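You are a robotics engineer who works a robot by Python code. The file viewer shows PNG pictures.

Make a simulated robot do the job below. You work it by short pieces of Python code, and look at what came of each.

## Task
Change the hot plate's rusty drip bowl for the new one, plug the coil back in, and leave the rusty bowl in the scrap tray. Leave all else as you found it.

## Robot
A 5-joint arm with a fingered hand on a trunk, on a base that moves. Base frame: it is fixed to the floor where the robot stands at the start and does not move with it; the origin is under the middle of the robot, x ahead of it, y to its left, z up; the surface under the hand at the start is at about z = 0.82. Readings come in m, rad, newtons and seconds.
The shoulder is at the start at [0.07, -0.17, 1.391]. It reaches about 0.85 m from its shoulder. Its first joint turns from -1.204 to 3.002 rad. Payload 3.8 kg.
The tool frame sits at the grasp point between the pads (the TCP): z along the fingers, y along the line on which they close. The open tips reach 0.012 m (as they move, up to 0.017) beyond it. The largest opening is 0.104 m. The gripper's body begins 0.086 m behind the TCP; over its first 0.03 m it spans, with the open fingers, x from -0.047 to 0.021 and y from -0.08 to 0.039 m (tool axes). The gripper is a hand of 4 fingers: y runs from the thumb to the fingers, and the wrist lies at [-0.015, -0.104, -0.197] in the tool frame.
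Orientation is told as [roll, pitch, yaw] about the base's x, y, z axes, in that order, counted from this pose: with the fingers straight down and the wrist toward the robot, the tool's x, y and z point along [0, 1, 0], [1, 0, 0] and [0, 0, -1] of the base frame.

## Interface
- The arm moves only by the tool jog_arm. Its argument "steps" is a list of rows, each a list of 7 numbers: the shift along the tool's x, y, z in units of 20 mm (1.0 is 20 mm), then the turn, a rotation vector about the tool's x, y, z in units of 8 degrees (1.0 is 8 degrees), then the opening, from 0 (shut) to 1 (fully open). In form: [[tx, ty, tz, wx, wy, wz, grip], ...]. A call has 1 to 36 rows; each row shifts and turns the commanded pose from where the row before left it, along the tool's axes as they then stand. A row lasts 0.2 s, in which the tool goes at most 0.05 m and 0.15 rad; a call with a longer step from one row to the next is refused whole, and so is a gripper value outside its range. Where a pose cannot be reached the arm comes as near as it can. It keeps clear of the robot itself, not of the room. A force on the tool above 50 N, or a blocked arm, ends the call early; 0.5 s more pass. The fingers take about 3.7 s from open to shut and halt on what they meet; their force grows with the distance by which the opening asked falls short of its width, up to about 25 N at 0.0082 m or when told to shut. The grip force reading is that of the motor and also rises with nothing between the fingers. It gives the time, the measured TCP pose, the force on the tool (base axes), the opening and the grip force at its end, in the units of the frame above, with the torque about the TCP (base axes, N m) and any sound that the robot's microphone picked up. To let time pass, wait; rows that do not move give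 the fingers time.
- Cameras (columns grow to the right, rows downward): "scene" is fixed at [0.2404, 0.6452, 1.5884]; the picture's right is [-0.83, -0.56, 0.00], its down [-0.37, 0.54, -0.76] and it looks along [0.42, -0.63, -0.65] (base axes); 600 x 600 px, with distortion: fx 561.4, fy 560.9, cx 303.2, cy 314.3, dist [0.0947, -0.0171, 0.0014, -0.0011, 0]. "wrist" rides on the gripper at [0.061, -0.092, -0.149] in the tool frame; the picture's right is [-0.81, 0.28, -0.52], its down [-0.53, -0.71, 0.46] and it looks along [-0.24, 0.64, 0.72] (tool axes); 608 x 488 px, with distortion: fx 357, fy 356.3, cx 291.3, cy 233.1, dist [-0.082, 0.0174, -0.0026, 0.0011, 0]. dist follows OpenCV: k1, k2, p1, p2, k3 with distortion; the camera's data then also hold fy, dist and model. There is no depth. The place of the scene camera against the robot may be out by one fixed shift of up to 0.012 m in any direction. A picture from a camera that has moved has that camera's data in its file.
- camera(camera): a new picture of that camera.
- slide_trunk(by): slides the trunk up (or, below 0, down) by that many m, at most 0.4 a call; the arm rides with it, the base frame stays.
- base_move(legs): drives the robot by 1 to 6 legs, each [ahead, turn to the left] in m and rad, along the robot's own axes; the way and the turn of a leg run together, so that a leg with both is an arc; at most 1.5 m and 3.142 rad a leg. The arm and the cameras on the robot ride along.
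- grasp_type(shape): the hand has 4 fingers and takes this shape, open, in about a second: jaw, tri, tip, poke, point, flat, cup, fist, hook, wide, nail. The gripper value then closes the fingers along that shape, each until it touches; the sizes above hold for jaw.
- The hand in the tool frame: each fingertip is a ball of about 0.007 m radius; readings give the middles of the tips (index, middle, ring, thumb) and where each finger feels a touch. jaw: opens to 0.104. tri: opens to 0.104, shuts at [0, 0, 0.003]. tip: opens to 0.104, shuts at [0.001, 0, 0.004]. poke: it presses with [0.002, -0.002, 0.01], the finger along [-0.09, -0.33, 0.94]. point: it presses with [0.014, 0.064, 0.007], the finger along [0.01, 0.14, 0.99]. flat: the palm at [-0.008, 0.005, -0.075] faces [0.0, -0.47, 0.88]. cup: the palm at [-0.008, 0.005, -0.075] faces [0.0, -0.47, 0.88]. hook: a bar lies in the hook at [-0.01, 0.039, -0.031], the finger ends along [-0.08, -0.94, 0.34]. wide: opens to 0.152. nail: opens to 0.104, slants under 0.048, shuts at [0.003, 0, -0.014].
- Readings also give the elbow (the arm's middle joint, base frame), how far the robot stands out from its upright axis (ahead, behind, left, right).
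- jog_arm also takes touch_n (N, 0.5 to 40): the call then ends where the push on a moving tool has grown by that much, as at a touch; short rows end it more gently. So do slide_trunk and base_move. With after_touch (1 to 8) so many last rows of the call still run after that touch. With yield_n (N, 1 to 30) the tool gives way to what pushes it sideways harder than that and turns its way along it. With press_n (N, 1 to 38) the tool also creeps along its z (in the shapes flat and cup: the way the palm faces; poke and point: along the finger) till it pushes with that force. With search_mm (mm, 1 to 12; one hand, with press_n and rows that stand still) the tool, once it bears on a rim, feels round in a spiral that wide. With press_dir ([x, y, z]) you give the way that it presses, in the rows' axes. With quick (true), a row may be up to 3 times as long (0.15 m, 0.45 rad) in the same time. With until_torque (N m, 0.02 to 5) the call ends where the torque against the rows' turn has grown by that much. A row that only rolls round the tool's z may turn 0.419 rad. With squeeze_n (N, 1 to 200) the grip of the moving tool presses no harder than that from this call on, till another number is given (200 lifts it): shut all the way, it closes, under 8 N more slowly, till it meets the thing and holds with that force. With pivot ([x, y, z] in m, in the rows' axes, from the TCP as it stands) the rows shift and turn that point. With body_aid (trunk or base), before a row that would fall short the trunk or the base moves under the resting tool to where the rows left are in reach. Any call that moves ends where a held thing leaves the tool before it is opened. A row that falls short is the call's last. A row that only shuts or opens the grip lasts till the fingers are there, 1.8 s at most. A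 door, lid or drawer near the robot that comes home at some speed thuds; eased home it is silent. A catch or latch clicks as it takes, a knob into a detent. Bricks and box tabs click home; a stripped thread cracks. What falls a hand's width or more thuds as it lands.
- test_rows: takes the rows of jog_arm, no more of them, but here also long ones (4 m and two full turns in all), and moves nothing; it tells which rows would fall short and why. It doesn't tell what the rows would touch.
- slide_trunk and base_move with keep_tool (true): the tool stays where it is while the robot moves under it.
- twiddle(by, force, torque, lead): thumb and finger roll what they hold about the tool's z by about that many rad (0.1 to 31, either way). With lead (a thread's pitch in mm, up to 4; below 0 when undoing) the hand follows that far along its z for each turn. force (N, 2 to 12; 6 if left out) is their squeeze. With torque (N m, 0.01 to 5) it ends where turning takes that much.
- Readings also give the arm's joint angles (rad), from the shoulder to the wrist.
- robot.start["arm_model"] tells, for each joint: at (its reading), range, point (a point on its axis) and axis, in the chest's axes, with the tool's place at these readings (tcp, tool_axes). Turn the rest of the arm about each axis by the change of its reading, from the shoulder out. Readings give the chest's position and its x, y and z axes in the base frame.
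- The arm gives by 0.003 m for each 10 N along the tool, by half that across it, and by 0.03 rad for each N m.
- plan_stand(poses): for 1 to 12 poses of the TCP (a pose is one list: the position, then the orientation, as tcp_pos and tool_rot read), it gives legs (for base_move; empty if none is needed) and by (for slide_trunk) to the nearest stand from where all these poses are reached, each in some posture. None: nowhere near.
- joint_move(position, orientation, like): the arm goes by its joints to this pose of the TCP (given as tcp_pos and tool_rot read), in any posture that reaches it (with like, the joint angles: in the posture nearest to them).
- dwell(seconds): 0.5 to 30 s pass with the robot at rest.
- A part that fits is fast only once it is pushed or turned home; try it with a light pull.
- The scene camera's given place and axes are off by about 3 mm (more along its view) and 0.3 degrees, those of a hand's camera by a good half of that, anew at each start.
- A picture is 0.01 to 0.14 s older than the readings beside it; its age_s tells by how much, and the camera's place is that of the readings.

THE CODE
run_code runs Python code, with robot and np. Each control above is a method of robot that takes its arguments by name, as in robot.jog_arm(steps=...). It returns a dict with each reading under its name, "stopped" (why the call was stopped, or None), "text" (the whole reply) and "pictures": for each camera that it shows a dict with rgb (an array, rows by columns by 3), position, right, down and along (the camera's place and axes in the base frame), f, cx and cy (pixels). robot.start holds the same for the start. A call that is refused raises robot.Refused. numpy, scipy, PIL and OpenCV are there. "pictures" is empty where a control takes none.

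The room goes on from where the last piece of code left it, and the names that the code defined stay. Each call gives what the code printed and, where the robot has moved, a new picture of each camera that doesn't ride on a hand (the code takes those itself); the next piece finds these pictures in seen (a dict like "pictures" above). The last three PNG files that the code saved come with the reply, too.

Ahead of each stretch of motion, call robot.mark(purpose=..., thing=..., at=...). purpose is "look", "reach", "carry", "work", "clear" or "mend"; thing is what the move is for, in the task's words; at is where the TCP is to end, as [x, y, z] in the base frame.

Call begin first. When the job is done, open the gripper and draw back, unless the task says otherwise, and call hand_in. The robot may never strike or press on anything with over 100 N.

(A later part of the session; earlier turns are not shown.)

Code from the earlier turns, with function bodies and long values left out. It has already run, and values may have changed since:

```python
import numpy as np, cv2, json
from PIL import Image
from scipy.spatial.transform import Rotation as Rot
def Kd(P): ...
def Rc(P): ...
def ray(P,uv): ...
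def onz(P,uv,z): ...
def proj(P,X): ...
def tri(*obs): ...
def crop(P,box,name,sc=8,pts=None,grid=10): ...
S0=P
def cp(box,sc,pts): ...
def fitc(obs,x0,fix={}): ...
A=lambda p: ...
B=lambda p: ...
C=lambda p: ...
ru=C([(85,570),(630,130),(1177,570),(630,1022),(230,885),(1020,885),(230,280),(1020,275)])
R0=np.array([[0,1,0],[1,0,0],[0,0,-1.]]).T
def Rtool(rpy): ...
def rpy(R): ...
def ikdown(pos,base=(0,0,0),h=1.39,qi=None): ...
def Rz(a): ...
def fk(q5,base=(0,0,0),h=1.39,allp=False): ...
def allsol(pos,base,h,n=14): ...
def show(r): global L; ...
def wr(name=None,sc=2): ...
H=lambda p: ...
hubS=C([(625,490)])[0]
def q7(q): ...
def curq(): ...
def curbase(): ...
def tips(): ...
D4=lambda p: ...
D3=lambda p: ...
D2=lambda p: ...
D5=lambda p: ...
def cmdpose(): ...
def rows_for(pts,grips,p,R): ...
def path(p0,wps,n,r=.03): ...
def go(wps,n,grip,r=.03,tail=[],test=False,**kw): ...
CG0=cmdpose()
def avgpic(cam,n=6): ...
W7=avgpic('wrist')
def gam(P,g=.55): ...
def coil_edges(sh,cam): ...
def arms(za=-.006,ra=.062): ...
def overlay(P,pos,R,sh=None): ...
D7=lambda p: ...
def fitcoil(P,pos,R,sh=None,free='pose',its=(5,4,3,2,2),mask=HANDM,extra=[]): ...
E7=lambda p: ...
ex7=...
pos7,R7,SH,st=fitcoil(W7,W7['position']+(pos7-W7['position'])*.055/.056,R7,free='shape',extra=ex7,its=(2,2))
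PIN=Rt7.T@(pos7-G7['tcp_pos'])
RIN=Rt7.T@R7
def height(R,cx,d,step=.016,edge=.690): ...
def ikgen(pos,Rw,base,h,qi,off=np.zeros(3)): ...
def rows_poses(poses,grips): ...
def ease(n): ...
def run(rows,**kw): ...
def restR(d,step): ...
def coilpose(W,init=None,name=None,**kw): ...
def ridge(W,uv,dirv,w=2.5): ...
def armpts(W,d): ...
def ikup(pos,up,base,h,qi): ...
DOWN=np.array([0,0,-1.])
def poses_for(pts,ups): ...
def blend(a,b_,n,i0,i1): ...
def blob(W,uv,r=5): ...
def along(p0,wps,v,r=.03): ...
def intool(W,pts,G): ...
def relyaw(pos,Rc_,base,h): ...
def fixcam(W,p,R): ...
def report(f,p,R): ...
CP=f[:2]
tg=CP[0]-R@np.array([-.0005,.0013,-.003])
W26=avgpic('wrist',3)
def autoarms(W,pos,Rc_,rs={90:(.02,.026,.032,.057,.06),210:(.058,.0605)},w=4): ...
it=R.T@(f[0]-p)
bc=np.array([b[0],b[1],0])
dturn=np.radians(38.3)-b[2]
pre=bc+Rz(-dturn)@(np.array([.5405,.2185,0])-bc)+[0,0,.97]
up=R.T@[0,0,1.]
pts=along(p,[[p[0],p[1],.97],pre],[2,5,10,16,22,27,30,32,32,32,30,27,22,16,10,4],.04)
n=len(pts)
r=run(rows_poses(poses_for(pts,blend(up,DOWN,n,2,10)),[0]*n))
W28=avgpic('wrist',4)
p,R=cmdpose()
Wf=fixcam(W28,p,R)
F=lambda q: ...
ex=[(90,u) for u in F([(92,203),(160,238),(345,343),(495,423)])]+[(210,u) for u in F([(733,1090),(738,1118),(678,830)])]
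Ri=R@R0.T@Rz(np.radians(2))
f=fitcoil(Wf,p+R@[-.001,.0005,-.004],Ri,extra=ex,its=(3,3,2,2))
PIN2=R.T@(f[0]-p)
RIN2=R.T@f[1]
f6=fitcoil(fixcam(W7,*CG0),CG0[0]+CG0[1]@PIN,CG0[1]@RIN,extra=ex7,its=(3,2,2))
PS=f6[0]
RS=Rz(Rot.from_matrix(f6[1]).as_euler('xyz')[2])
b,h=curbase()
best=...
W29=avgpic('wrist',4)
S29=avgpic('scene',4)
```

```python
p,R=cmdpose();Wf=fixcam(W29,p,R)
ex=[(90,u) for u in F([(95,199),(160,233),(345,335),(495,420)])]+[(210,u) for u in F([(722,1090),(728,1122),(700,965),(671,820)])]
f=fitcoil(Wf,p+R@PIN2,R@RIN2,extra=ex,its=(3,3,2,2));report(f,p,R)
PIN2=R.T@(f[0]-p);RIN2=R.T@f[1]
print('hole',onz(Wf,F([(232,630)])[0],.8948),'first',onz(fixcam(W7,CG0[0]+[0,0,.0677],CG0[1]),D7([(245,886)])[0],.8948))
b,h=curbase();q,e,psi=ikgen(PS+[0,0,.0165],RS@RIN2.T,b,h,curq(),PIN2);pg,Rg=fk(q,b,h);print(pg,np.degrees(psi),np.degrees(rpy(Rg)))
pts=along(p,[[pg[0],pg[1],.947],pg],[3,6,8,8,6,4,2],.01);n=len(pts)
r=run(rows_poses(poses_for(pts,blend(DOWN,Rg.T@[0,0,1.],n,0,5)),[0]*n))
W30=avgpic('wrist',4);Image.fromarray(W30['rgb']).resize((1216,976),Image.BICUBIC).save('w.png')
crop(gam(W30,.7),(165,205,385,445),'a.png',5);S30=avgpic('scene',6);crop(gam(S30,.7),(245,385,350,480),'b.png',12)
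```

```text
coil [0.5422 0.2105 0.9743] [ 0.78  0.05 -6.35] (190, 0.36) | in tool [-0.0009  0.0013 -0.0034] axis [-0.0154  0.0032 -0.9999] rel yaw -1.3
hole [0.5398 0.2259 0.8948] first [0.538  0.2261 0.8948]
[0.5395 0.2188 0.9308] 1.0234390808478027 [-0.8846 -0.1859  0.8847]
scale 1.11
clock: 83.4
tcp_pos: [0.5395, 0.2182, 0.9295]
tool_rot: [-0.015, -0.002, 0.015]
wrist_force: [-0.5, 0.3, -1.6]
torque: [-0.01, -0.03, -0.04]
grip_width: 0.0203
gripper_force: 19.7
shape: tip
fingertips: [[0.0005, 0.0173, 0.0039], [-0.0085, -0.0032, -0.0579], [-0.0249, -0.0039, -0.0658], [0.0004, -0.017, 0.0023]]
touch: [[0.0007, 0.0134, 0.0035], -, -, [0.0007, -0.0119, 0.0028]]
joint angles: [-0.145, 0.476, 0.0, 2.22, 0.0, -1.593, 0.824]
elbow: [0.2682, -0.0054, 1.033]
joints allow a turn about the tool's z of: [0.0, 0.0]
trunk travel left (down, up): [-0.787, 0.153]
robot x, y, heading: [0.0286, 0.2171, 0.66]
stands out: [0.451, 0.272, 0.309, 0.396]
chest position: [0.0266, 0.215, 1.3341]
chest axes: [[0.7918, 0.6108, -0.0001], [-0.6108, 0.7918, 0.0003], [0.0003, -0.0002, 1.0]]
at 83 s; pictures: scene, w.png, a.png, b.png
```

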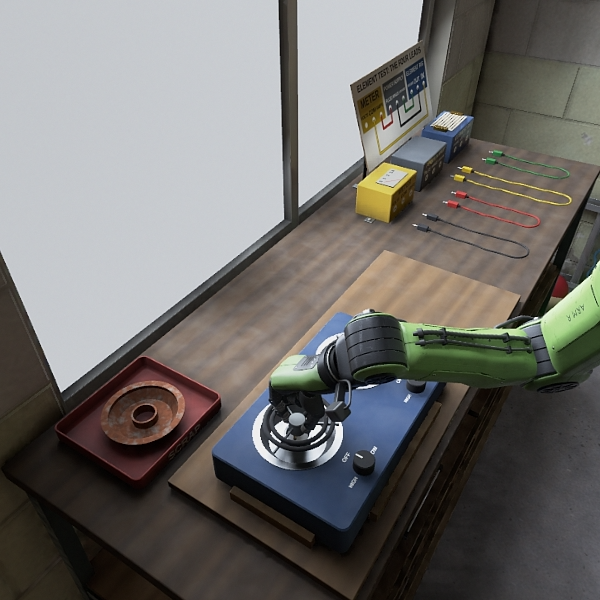

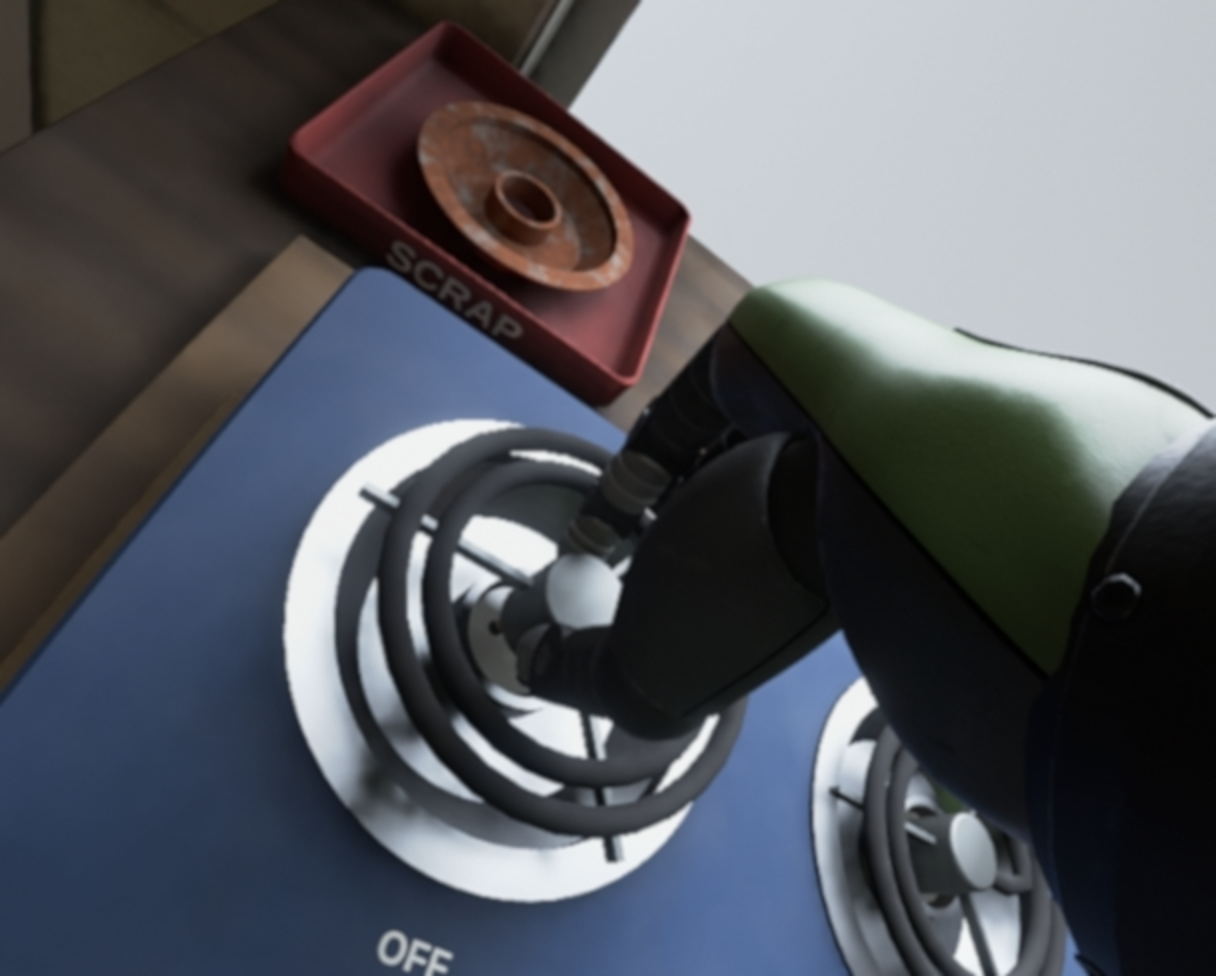

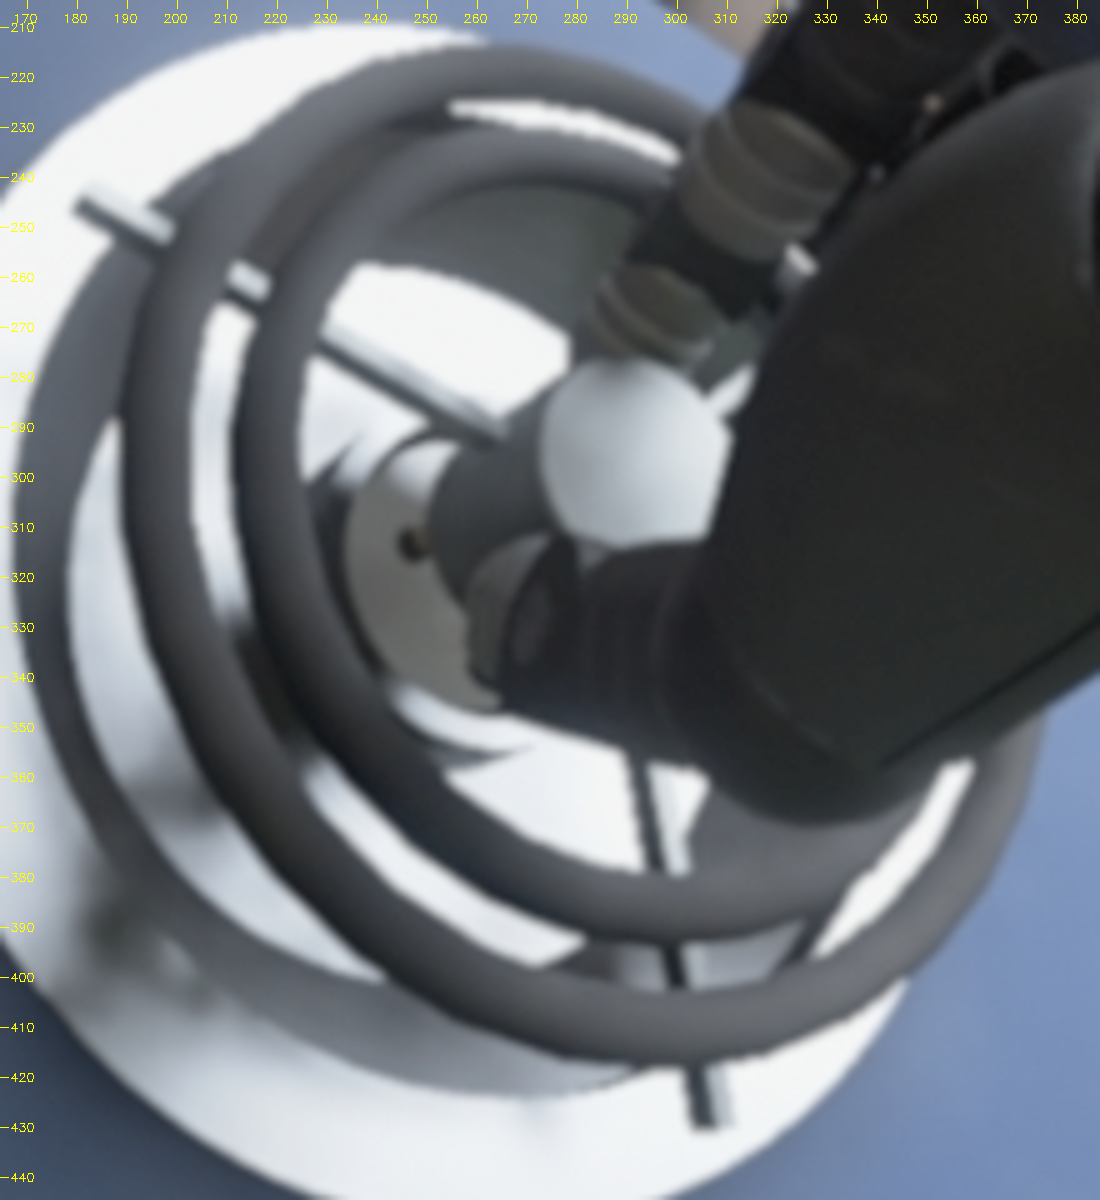

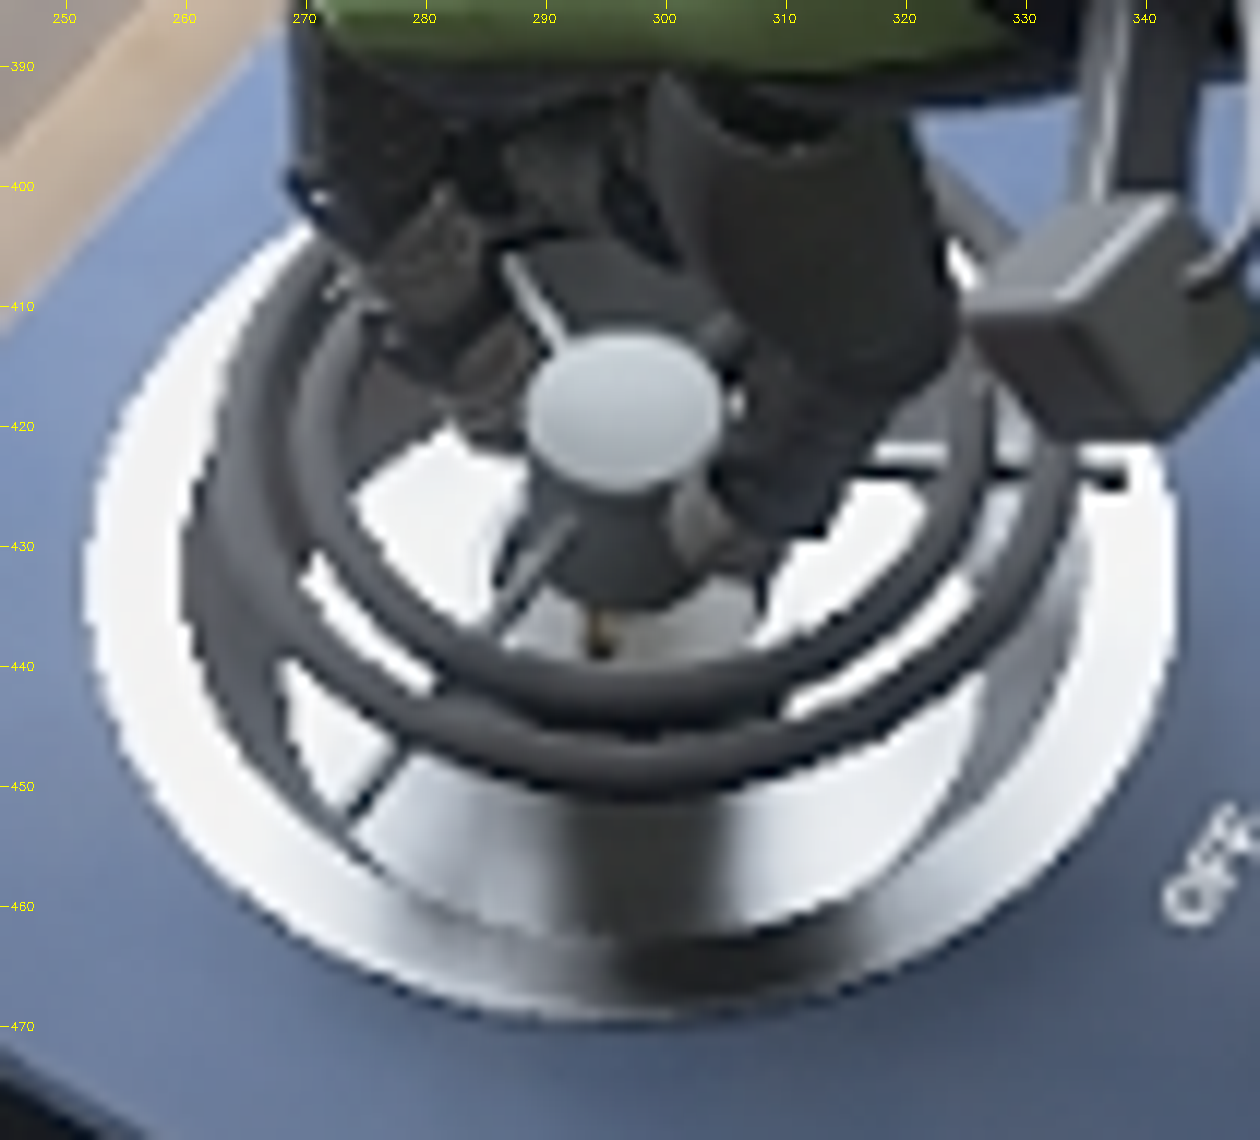

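```python
print(onz(S30,C([(625,412)])[0],.9186+.0155),onz(S0,hubS,.9186))
robot.mark(purpose='work',thing='coil',at=[.5395,.2185,.914])
show(robot.slide_trunk(by=-.016,touch_n=5))
W31=avgpic('wrist',4)
crop(gam(W31,.7),(165,205,385,445),'a.png',5);S31=avgpic('scene',6);crop(gam(S31,.7),(245,385,350,480),'b.png',12)
```

```text
[0.5416 0.2166 0.9341] [0.5419 0.2164 0.9186]
clock: 84.9
tcp_pos: [0.5407, 0.2189, 0.916]
tool_rot: [-0.015, -0.004, 0.015]
wrist_force: [-0.6, 0.5, 3.7]
torque: [0.0, 0.01, -0.01]
grip_width: 0.0203
gripper_force: 20.4
shape: tip
fingertips: [[0.0005, 0.0173, 0.0039], [-0.0085, -0.0032, -0.0579], [-0.0249, -0.0039, -0.0658], [0.0003, -0.0169, 0.0025]]
touch: [[0.0009, 0.0125, 0.0043], -, -, [-0.0001, -0.0116, 0.0025]]
joint angles: [-0.143, 0.478, 0.0, 2.224, 0.0, -1.597, 0.824]
elbow: [0.2707, -0.0104, 1.0159]
trunk travel left (down, up): [-0.771, 0.169]
robot x, y, heading: [0.0286, 0.2171, 0.66]
stands out: [0.45, 0.272, 0.309, 0.396]
chest position: [0.0276, 0.2159, 1.3191]
chest axes: [[0.7918, 0.6107, 0.0004], [-0.6107, 0.7918, -0.0001], [-0.0004, -0.0002, 1.0]]
heard: snap
at 85 s; pictures: scene, a.png, b.png
```

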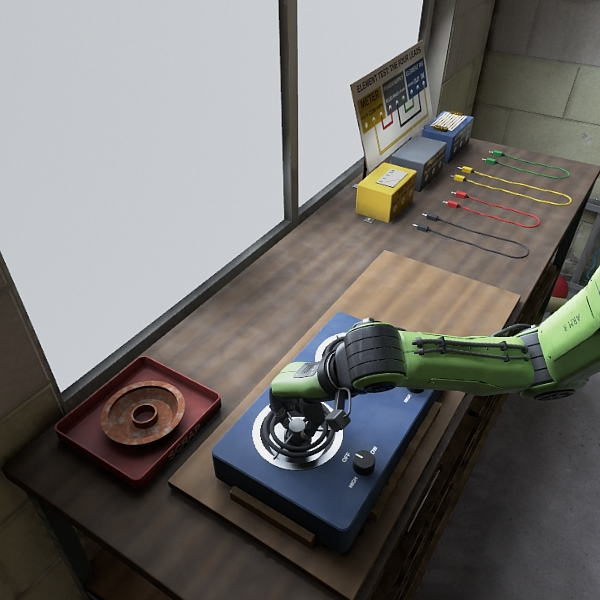

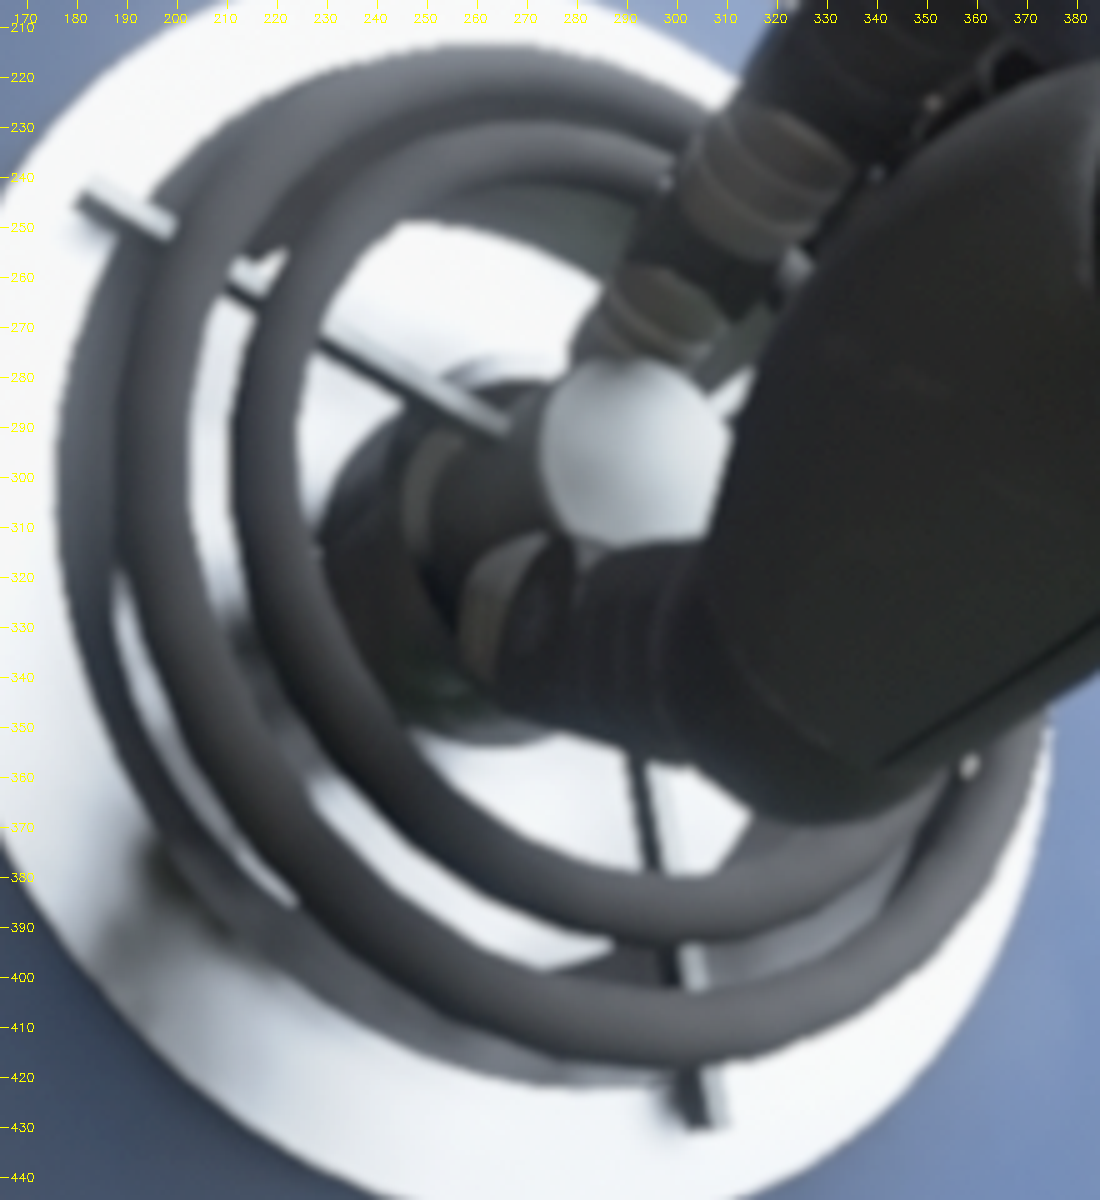

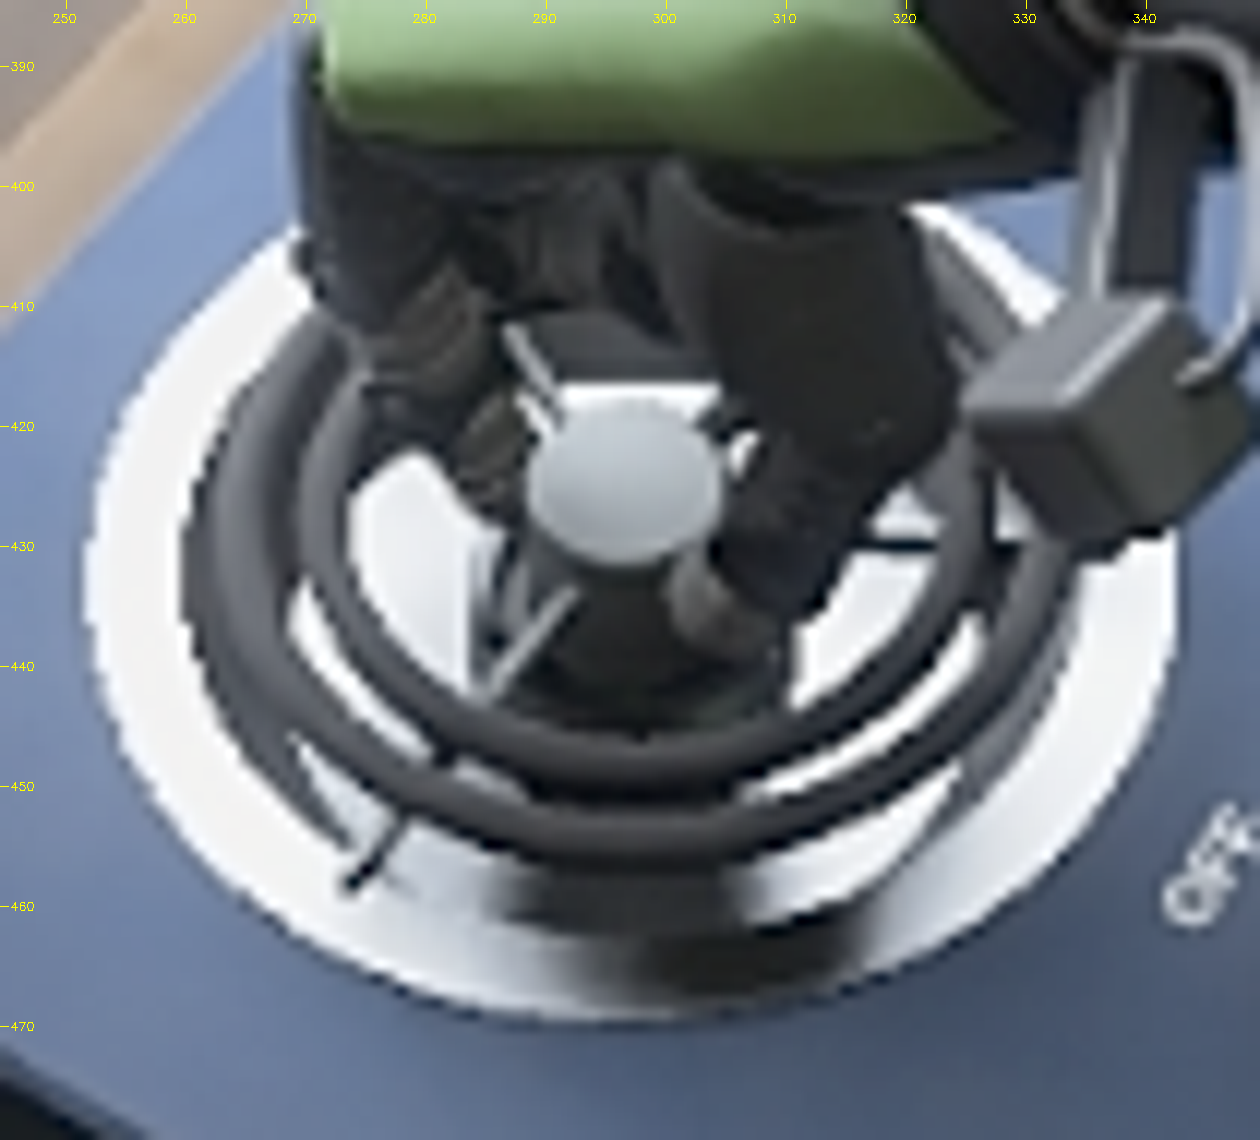

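```python
p,R=cmdpose();up=R.T@[0,0,1.];print(p);PZ=p.copy()
pts=[p+[0,0,-z] for z in (.001,.0022,.0033,.004)]
r=run(rows_poses(poses_for(pts,[up]*4),[0]*4)+[[0,0,0,0,0,0,0]]*2)
S32=avgpic('scene',6);crop(gam(S32,.7),(245,385,350,480),'b.png',12,pts=C([(525,490),(625,407),(724,490),(625,573),(345,880),(630,878)]))
```

```text
[0.5399 0.2195 0.9136]
clock: 86.1
tcp_pos: [0.539, 0.219, 0.9135]
tool_rot: [-0.016, -0.01, 0.025]
wrist_force: [0.0, -1.6, 9.4]
mean force: [0.02, -1.06, 8.63]
torque: [0.0, 0.02, -0.04]
grip_width: 0.0203
gripper_force: 19.2
shape: tip
fingertips: [[0.0005, 0.0173, 0.0039], [-0.0085, -0.0032, -0.0579], [-0.0249, -0.0039, -0.0658], [0.0011, -0.0168, 0.0021]]
touch: [[0.0003, 0.0131, 0.0038], -, -, [0.0006, -0.0121, 0.0023]]
joint angles: [-0.147, 0.476, 0.0, 2.22, 0.0, -1.583, 0.819]
elbow: [0.2706, -0.0103, 1.0147]
joints allow a turn about the tool's z of: [0.0, 0.0]
trunk travel left (down, up): [-0.771, 0.169]
robot x, y, heading: [0.0286, 0.2171, 0.66]
stands out: [0.45, 0.272, 0.309, 0.395]
chest position: [0.0263, 0.2158, 1.3204]
chest axes: [[0.7919, 0.6107, 0.0009], [-0.6107, 0.7919, -0.0002], [-0.0009, -0.0004, 1.0]]
at 86 s; pictures: scene, b.png
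```

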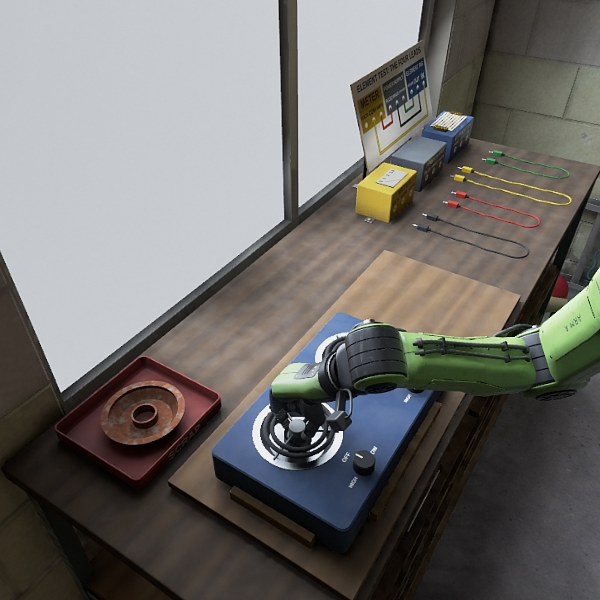

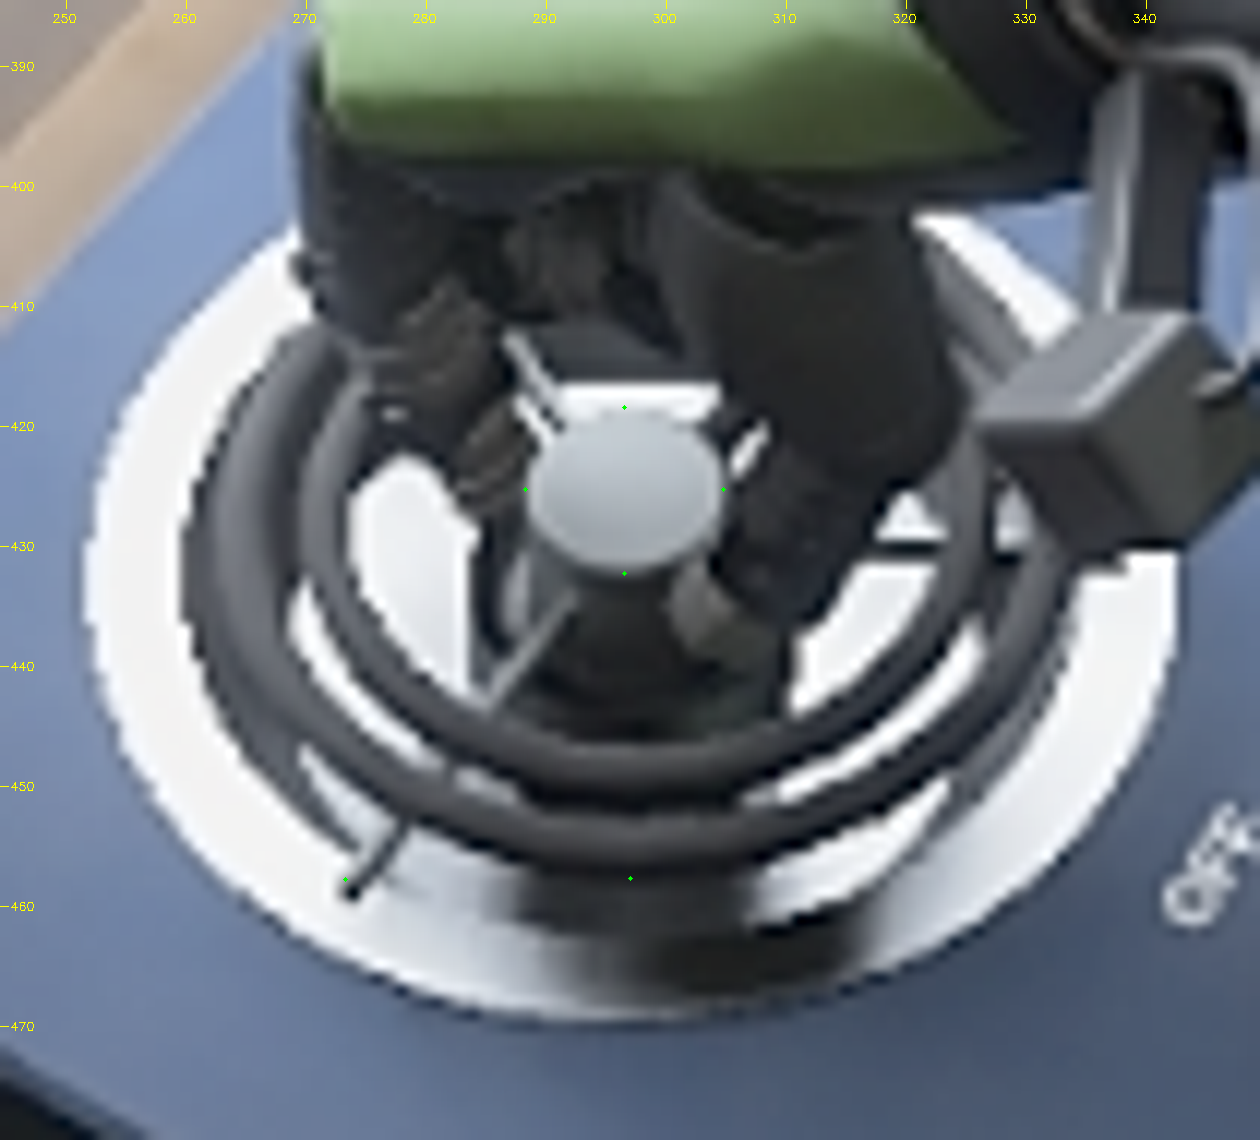

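```python
p,R=cmdpose();up=R.T@[0,0,1.];print(p)
pts=[p+[0,0,z] for z in (.0018,.0036,.0048)]
r=run(rows_poses(poses_for(pts,[up]*3),[0]*3)+[[0,0,0,0,0,0,0]]*3)
S33=avgpic('scene',6);crop(gam(S33,.7),(245,385,350,480),'b.png',12,pts=C([(525,490),(625,407),(724,490),(625,573),(345,880),(630,878)]))
```

```text
[0.5398 0.219  0.9097]
clock: 87.4
tcp_pos: [0.5393, 0.2201, 0.9143]
tool_rot: [-0.016, -0.008, 0.018]
wrist_force: [-1.8, 1.5, 0.9]
mean force: [-1.77, 0.84, 0.55]
torque: [0.07, 0.02, -0.02]
grip_width: 0.0203
gripper_force: 20.2
shape: tip
fingertips: [[0.0005, 0.0173, 0.0039], [-0.0085, -0.0032, -0.0579], [-0.0249, -0.0039, -0.0658], [0.001, -0.0168, 0.0035]]
touch: [[0.0011, 0.0122, 0.0042], -, -, [0.0011, -0.0118, 0.0024]]
joint angles: [-0.147, 0.48, 0.0, 2.224, 0.0, -1.592, 0.826]
elbow: [0.2706, -0.0103, 1.0147]
joints allow a turn about the tool's z of: [0.0, 0.0]
trunk travel left (down, up): [-0.771, 0.169]
robot x, y, heading: [0.0286, 0.2171, 0.661]
stands out: [0.45, 0.272, 0.309, 0.396]
chest position: [0.0274, 0.217, 1.3183]
chest axes: [[0.7917, 0.6109, 0.0001], [-0.6109, 0.7917, -0.0002], [-0.0002, 0.0001, 1.0]]
at 87 s; pictures: scene, b.png
```

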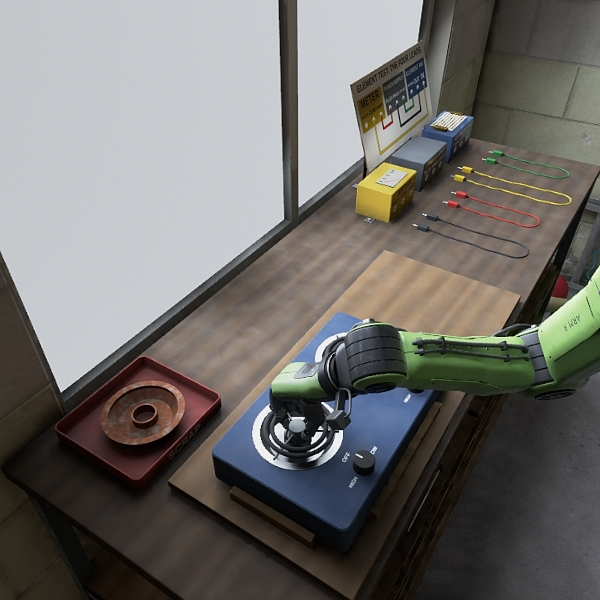

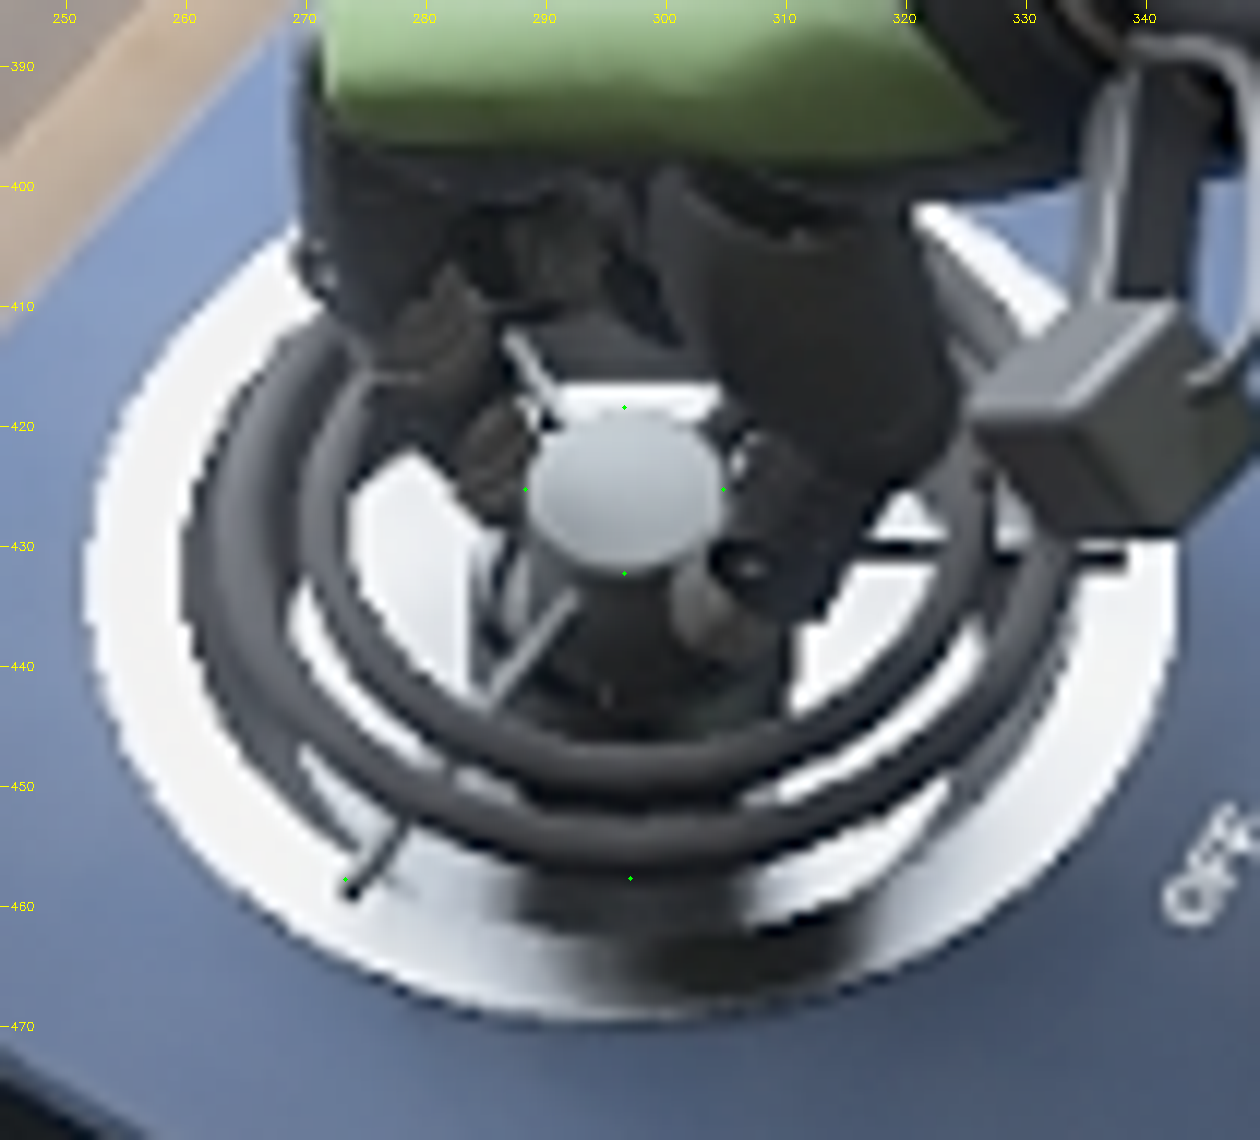

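```python
p,R=cmdpose();up=R.T@[0,0,1.]
pts=[p+[-.0002,0,.0011],p+[-.0003,0,.0022]]
r=run(rows_poses(poses_for(pts,[up]*2),[0]*2)+[[0,0,0,0,0,0,0]]*3)
S34=avgpic('scene',6);crop(gam(S34,.7),(245,385,350,480),'b.png',12,pts=C([(525,490),(625,407),(724,490),(625,573),(345,880),(630,878)]))
```

```text
clock: 88.7
tcp_pos: [0.5393, 0.2198, 0.9148]
tool_rot: [-0.014, -0.004, 0.009]
wrist_force: [-0.9, 3.5, -4.7]
mean force: [-0.98, 2.19, -4.21]
torque: [-0.03, 0.01, 0.02]
grip_width: 0.0206
gripper_force: 20.3
shape: tip
fingertips: [[0.0005, 0.0173, 0.0039], [-0.0085, -0.0032, -0.0579], [-0.0249, -0.0039, -0.0658], [0.001, -0.0168, 0.0035]]
touch: [[0.0011, 0.0134, 0.0037], -, -, [0.0012, -0.0118, 0.0033]]
joint angles: [-0.145, 0.48, 0.0, 2.225, 0.0, -1.6, 0.831]
elbow: [0.2708, -0.0087, 1.0162]
joints allow a turn about the tool's z of: [0.0, 0.0]
trunk travel left (down, up): [-0.771, 0.169]
robot x, y, heading: [0.0286, 0.2171, 0.66]
stands out: [0.45, 0.272, 0.309, 0.396]
chest position: [0.0281, 0.218, 1.3191]
chest axes: [[0.7918, 0.6108, -0.0005], [-0.6108, 0.7918, 0.0], [0.0004, 0.0003, 1.0]]
at 89 s; pictures: scene, b.png
```

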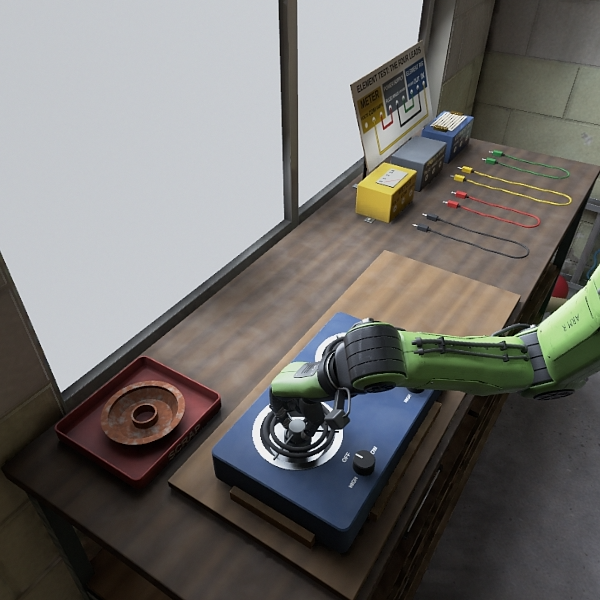

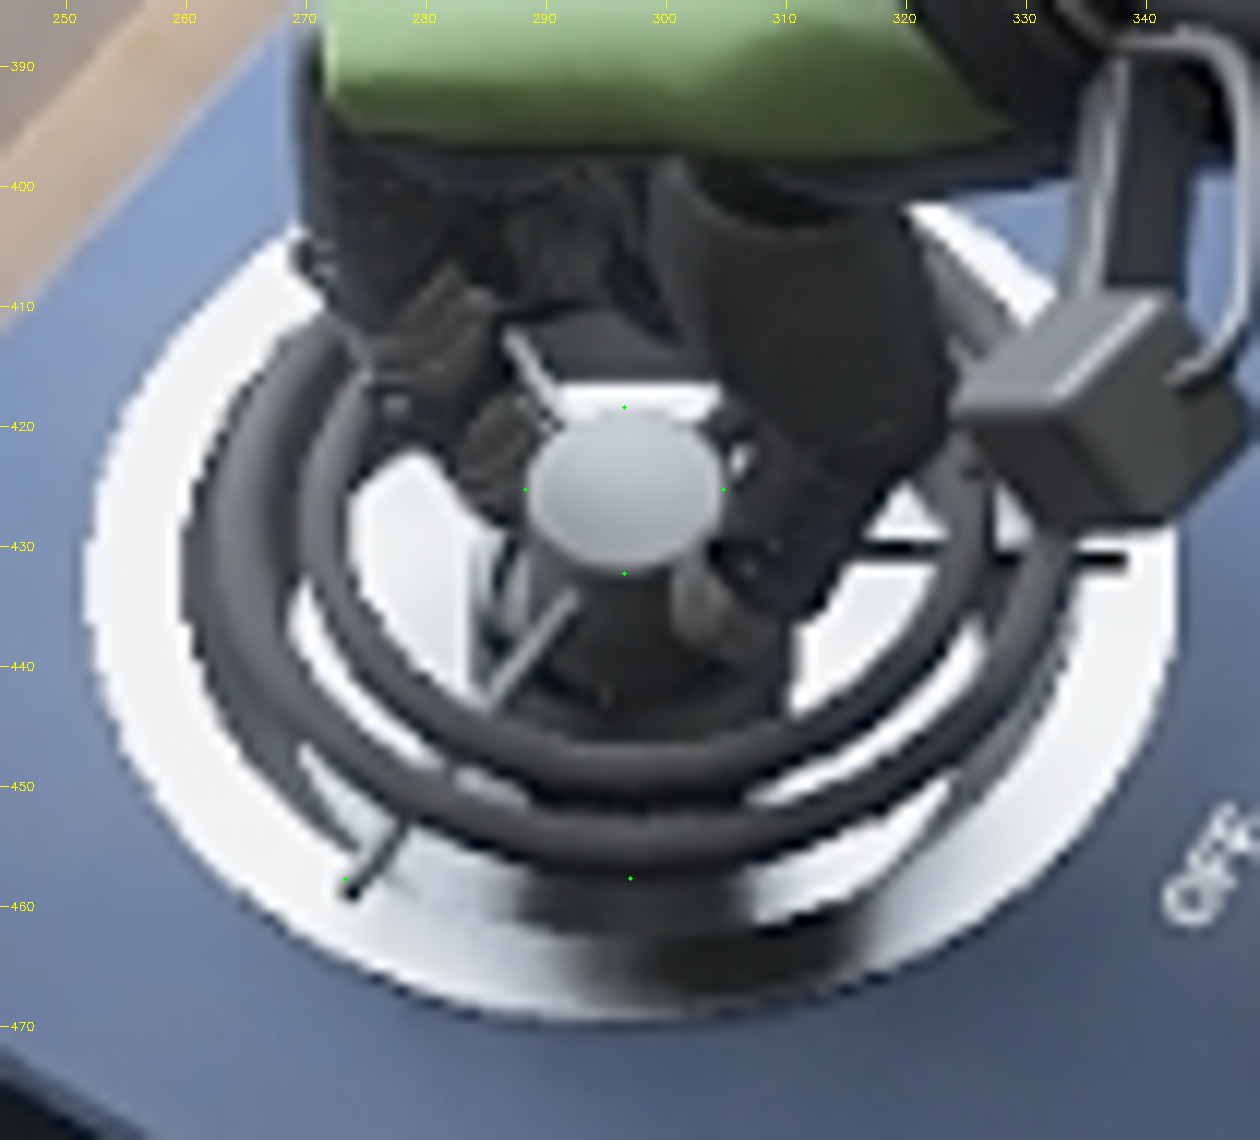

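```python
robot.mark(purpose='clear',thing='coil',at=[.535,.219,1.085])
show(robot.jog_arm(steps=[[0,0,0,0,0,0,.028/.104]]))
assert L['gripper_force']<2
p,R=cmdpose();up=R.T@[0,0,1.]
pts=[p+[0,0,z] for z in (.002,.006,.012,.019,.026,.033,.039,.044,.048,.05)]
r=run(rows_poses(poses_for(pts,[up]*10),[.028/.104]*5+[1]*5));assert r and not r['stopped']
show(robot.slide_trunk(by=.12))
W35=wr('w.png');S35=avgpic('scene',6)
crop(gam(S35,.8),(235,315,435,490),'b.png',6,pts=C([(525,490),(625,407),(724,490),(625,573),(345,880),(630,878)])+ru)
Image.fromarray(np.hstack([S0['rgb'],S35['rgb']])).resize((1800,900),Image.LANCZOS).save('a.png')
```

```text
clock: 90.2
tcp_pos: [0.5386, 0.2186, 0.9159]
tool_rot: [-0.014, -0.006, 0.009]
wrist_force: [0.5, 0.5, -0.4]
mean force: [-0.28, 1.07, -1.18]
torque: [0.02, 0.01, 0.0]
grip_width: 0.0282
gripper_force: 0.1
shape: tip
fingertips: [[0.0016, 0.0196, 0.0038], [-0.0085, -0.0032, -0.0579], [-0.0254, -0.0039, -0.0645], [0.0011, -0.0208, 0.0027]]
joint angles: [-0.147, 0.482, 0.0, 2.227, 0.0, -1.599, 0.834]
elbow: [0.2689, -0.0107, 1.0169]
joints allow a turn about the tool's z of: [0.0, 0.0]
trunk travel left (down, up): [-0.772, 0.168]
robot x, y, heading: [0.0286, 0.2171, 0.66]
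stands out: [0.451, 0.272, 0.309, 0.397]
chest position: [0.0277, 0.2175, 1.3191]
chest axes: [[0.7919, 0.6106, 0.0], [-0.6106, 0.7919, 0.0002], [0.0001, -0.0001, 1.0]]
clock: 92.5
tcp_pos: [0.5391, 0.2176, 0.9657]
tool_rot: [-0.011, -0.006, -0.089]
wrist_force: [-0.5, 0.0, -0.1]
torque: [0.0, -0.04, 0.01]
grip_width: 0.0982
gripper_force: 0.0
shape: tip
fingertips: [[0.0001, 0.0581, 0.0021], [-0.0085, -0.0045, -0.0483], [-0.0254, -0.0071, -0.0553], [0.0, -0.0607, 0.0008]]
joint angles: [-0.042, 0.496, 0.0, 2.327, 0.0, -1.834, 0.878]
elbow: [0.2984, 0.0064, 1.0186]
joints allow a turn about the tool's z of: [0.0, 0.0]
trunk travel left (down, up): [-0.772, 0.168]
robot x, y, heading: [0.0286, 0.2171, 0.66]
stands out: [0.46, 0.272, 0.309, 0.402]
chest position: [0.0278, 0.2175, 1.3191]
chest axes: [[0.7918, 0.6107, -0.0001], [-0.6107, 0.7918, 0.0002], [0.0002, -0.0001, 1.0]]
clock: 94.5
tcp_pos: [0.539, 0.2169, 1.0841]
tool_rot: [-0.015, -0.004, -0.087]
wrist_force: [0.0, 0.5, -0.2]
torque: [0.02, -0.02, 0.01]
grip_width: 0.0982
gripper_force: 0.1
shape: tip
fingertips: [[0.0001, 0.0581, 0.0021], [-0.0085, -0.0045, -0.0483], [-0.0254, -0.0071, -0.0553], [0.0, -0.0607, 0.0008]]
joint angles: [-0.04, 0.496, 0.0, 2.327, 0.0, -1.836, 0.876]
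elbow: [0.2994, 0.0063, 1.1392]
trunk travel left (down, up): [-0.892, 0.048]
robot x, y, heading: [0.0286, 0.2171, 0.66]
stands out: [0.46, 0.272, 0.309, 0.402]
chest position: [0.0267, 0.2164, 1.4381]
chest axes: [[0.7918, 0.6107, -0.0001], [-0.6107, 0.7918, 0.0003], [0.0002, -0.0002, 1.0]]
at 95 s; pictures: scene, w.png, b.png, a.png
```

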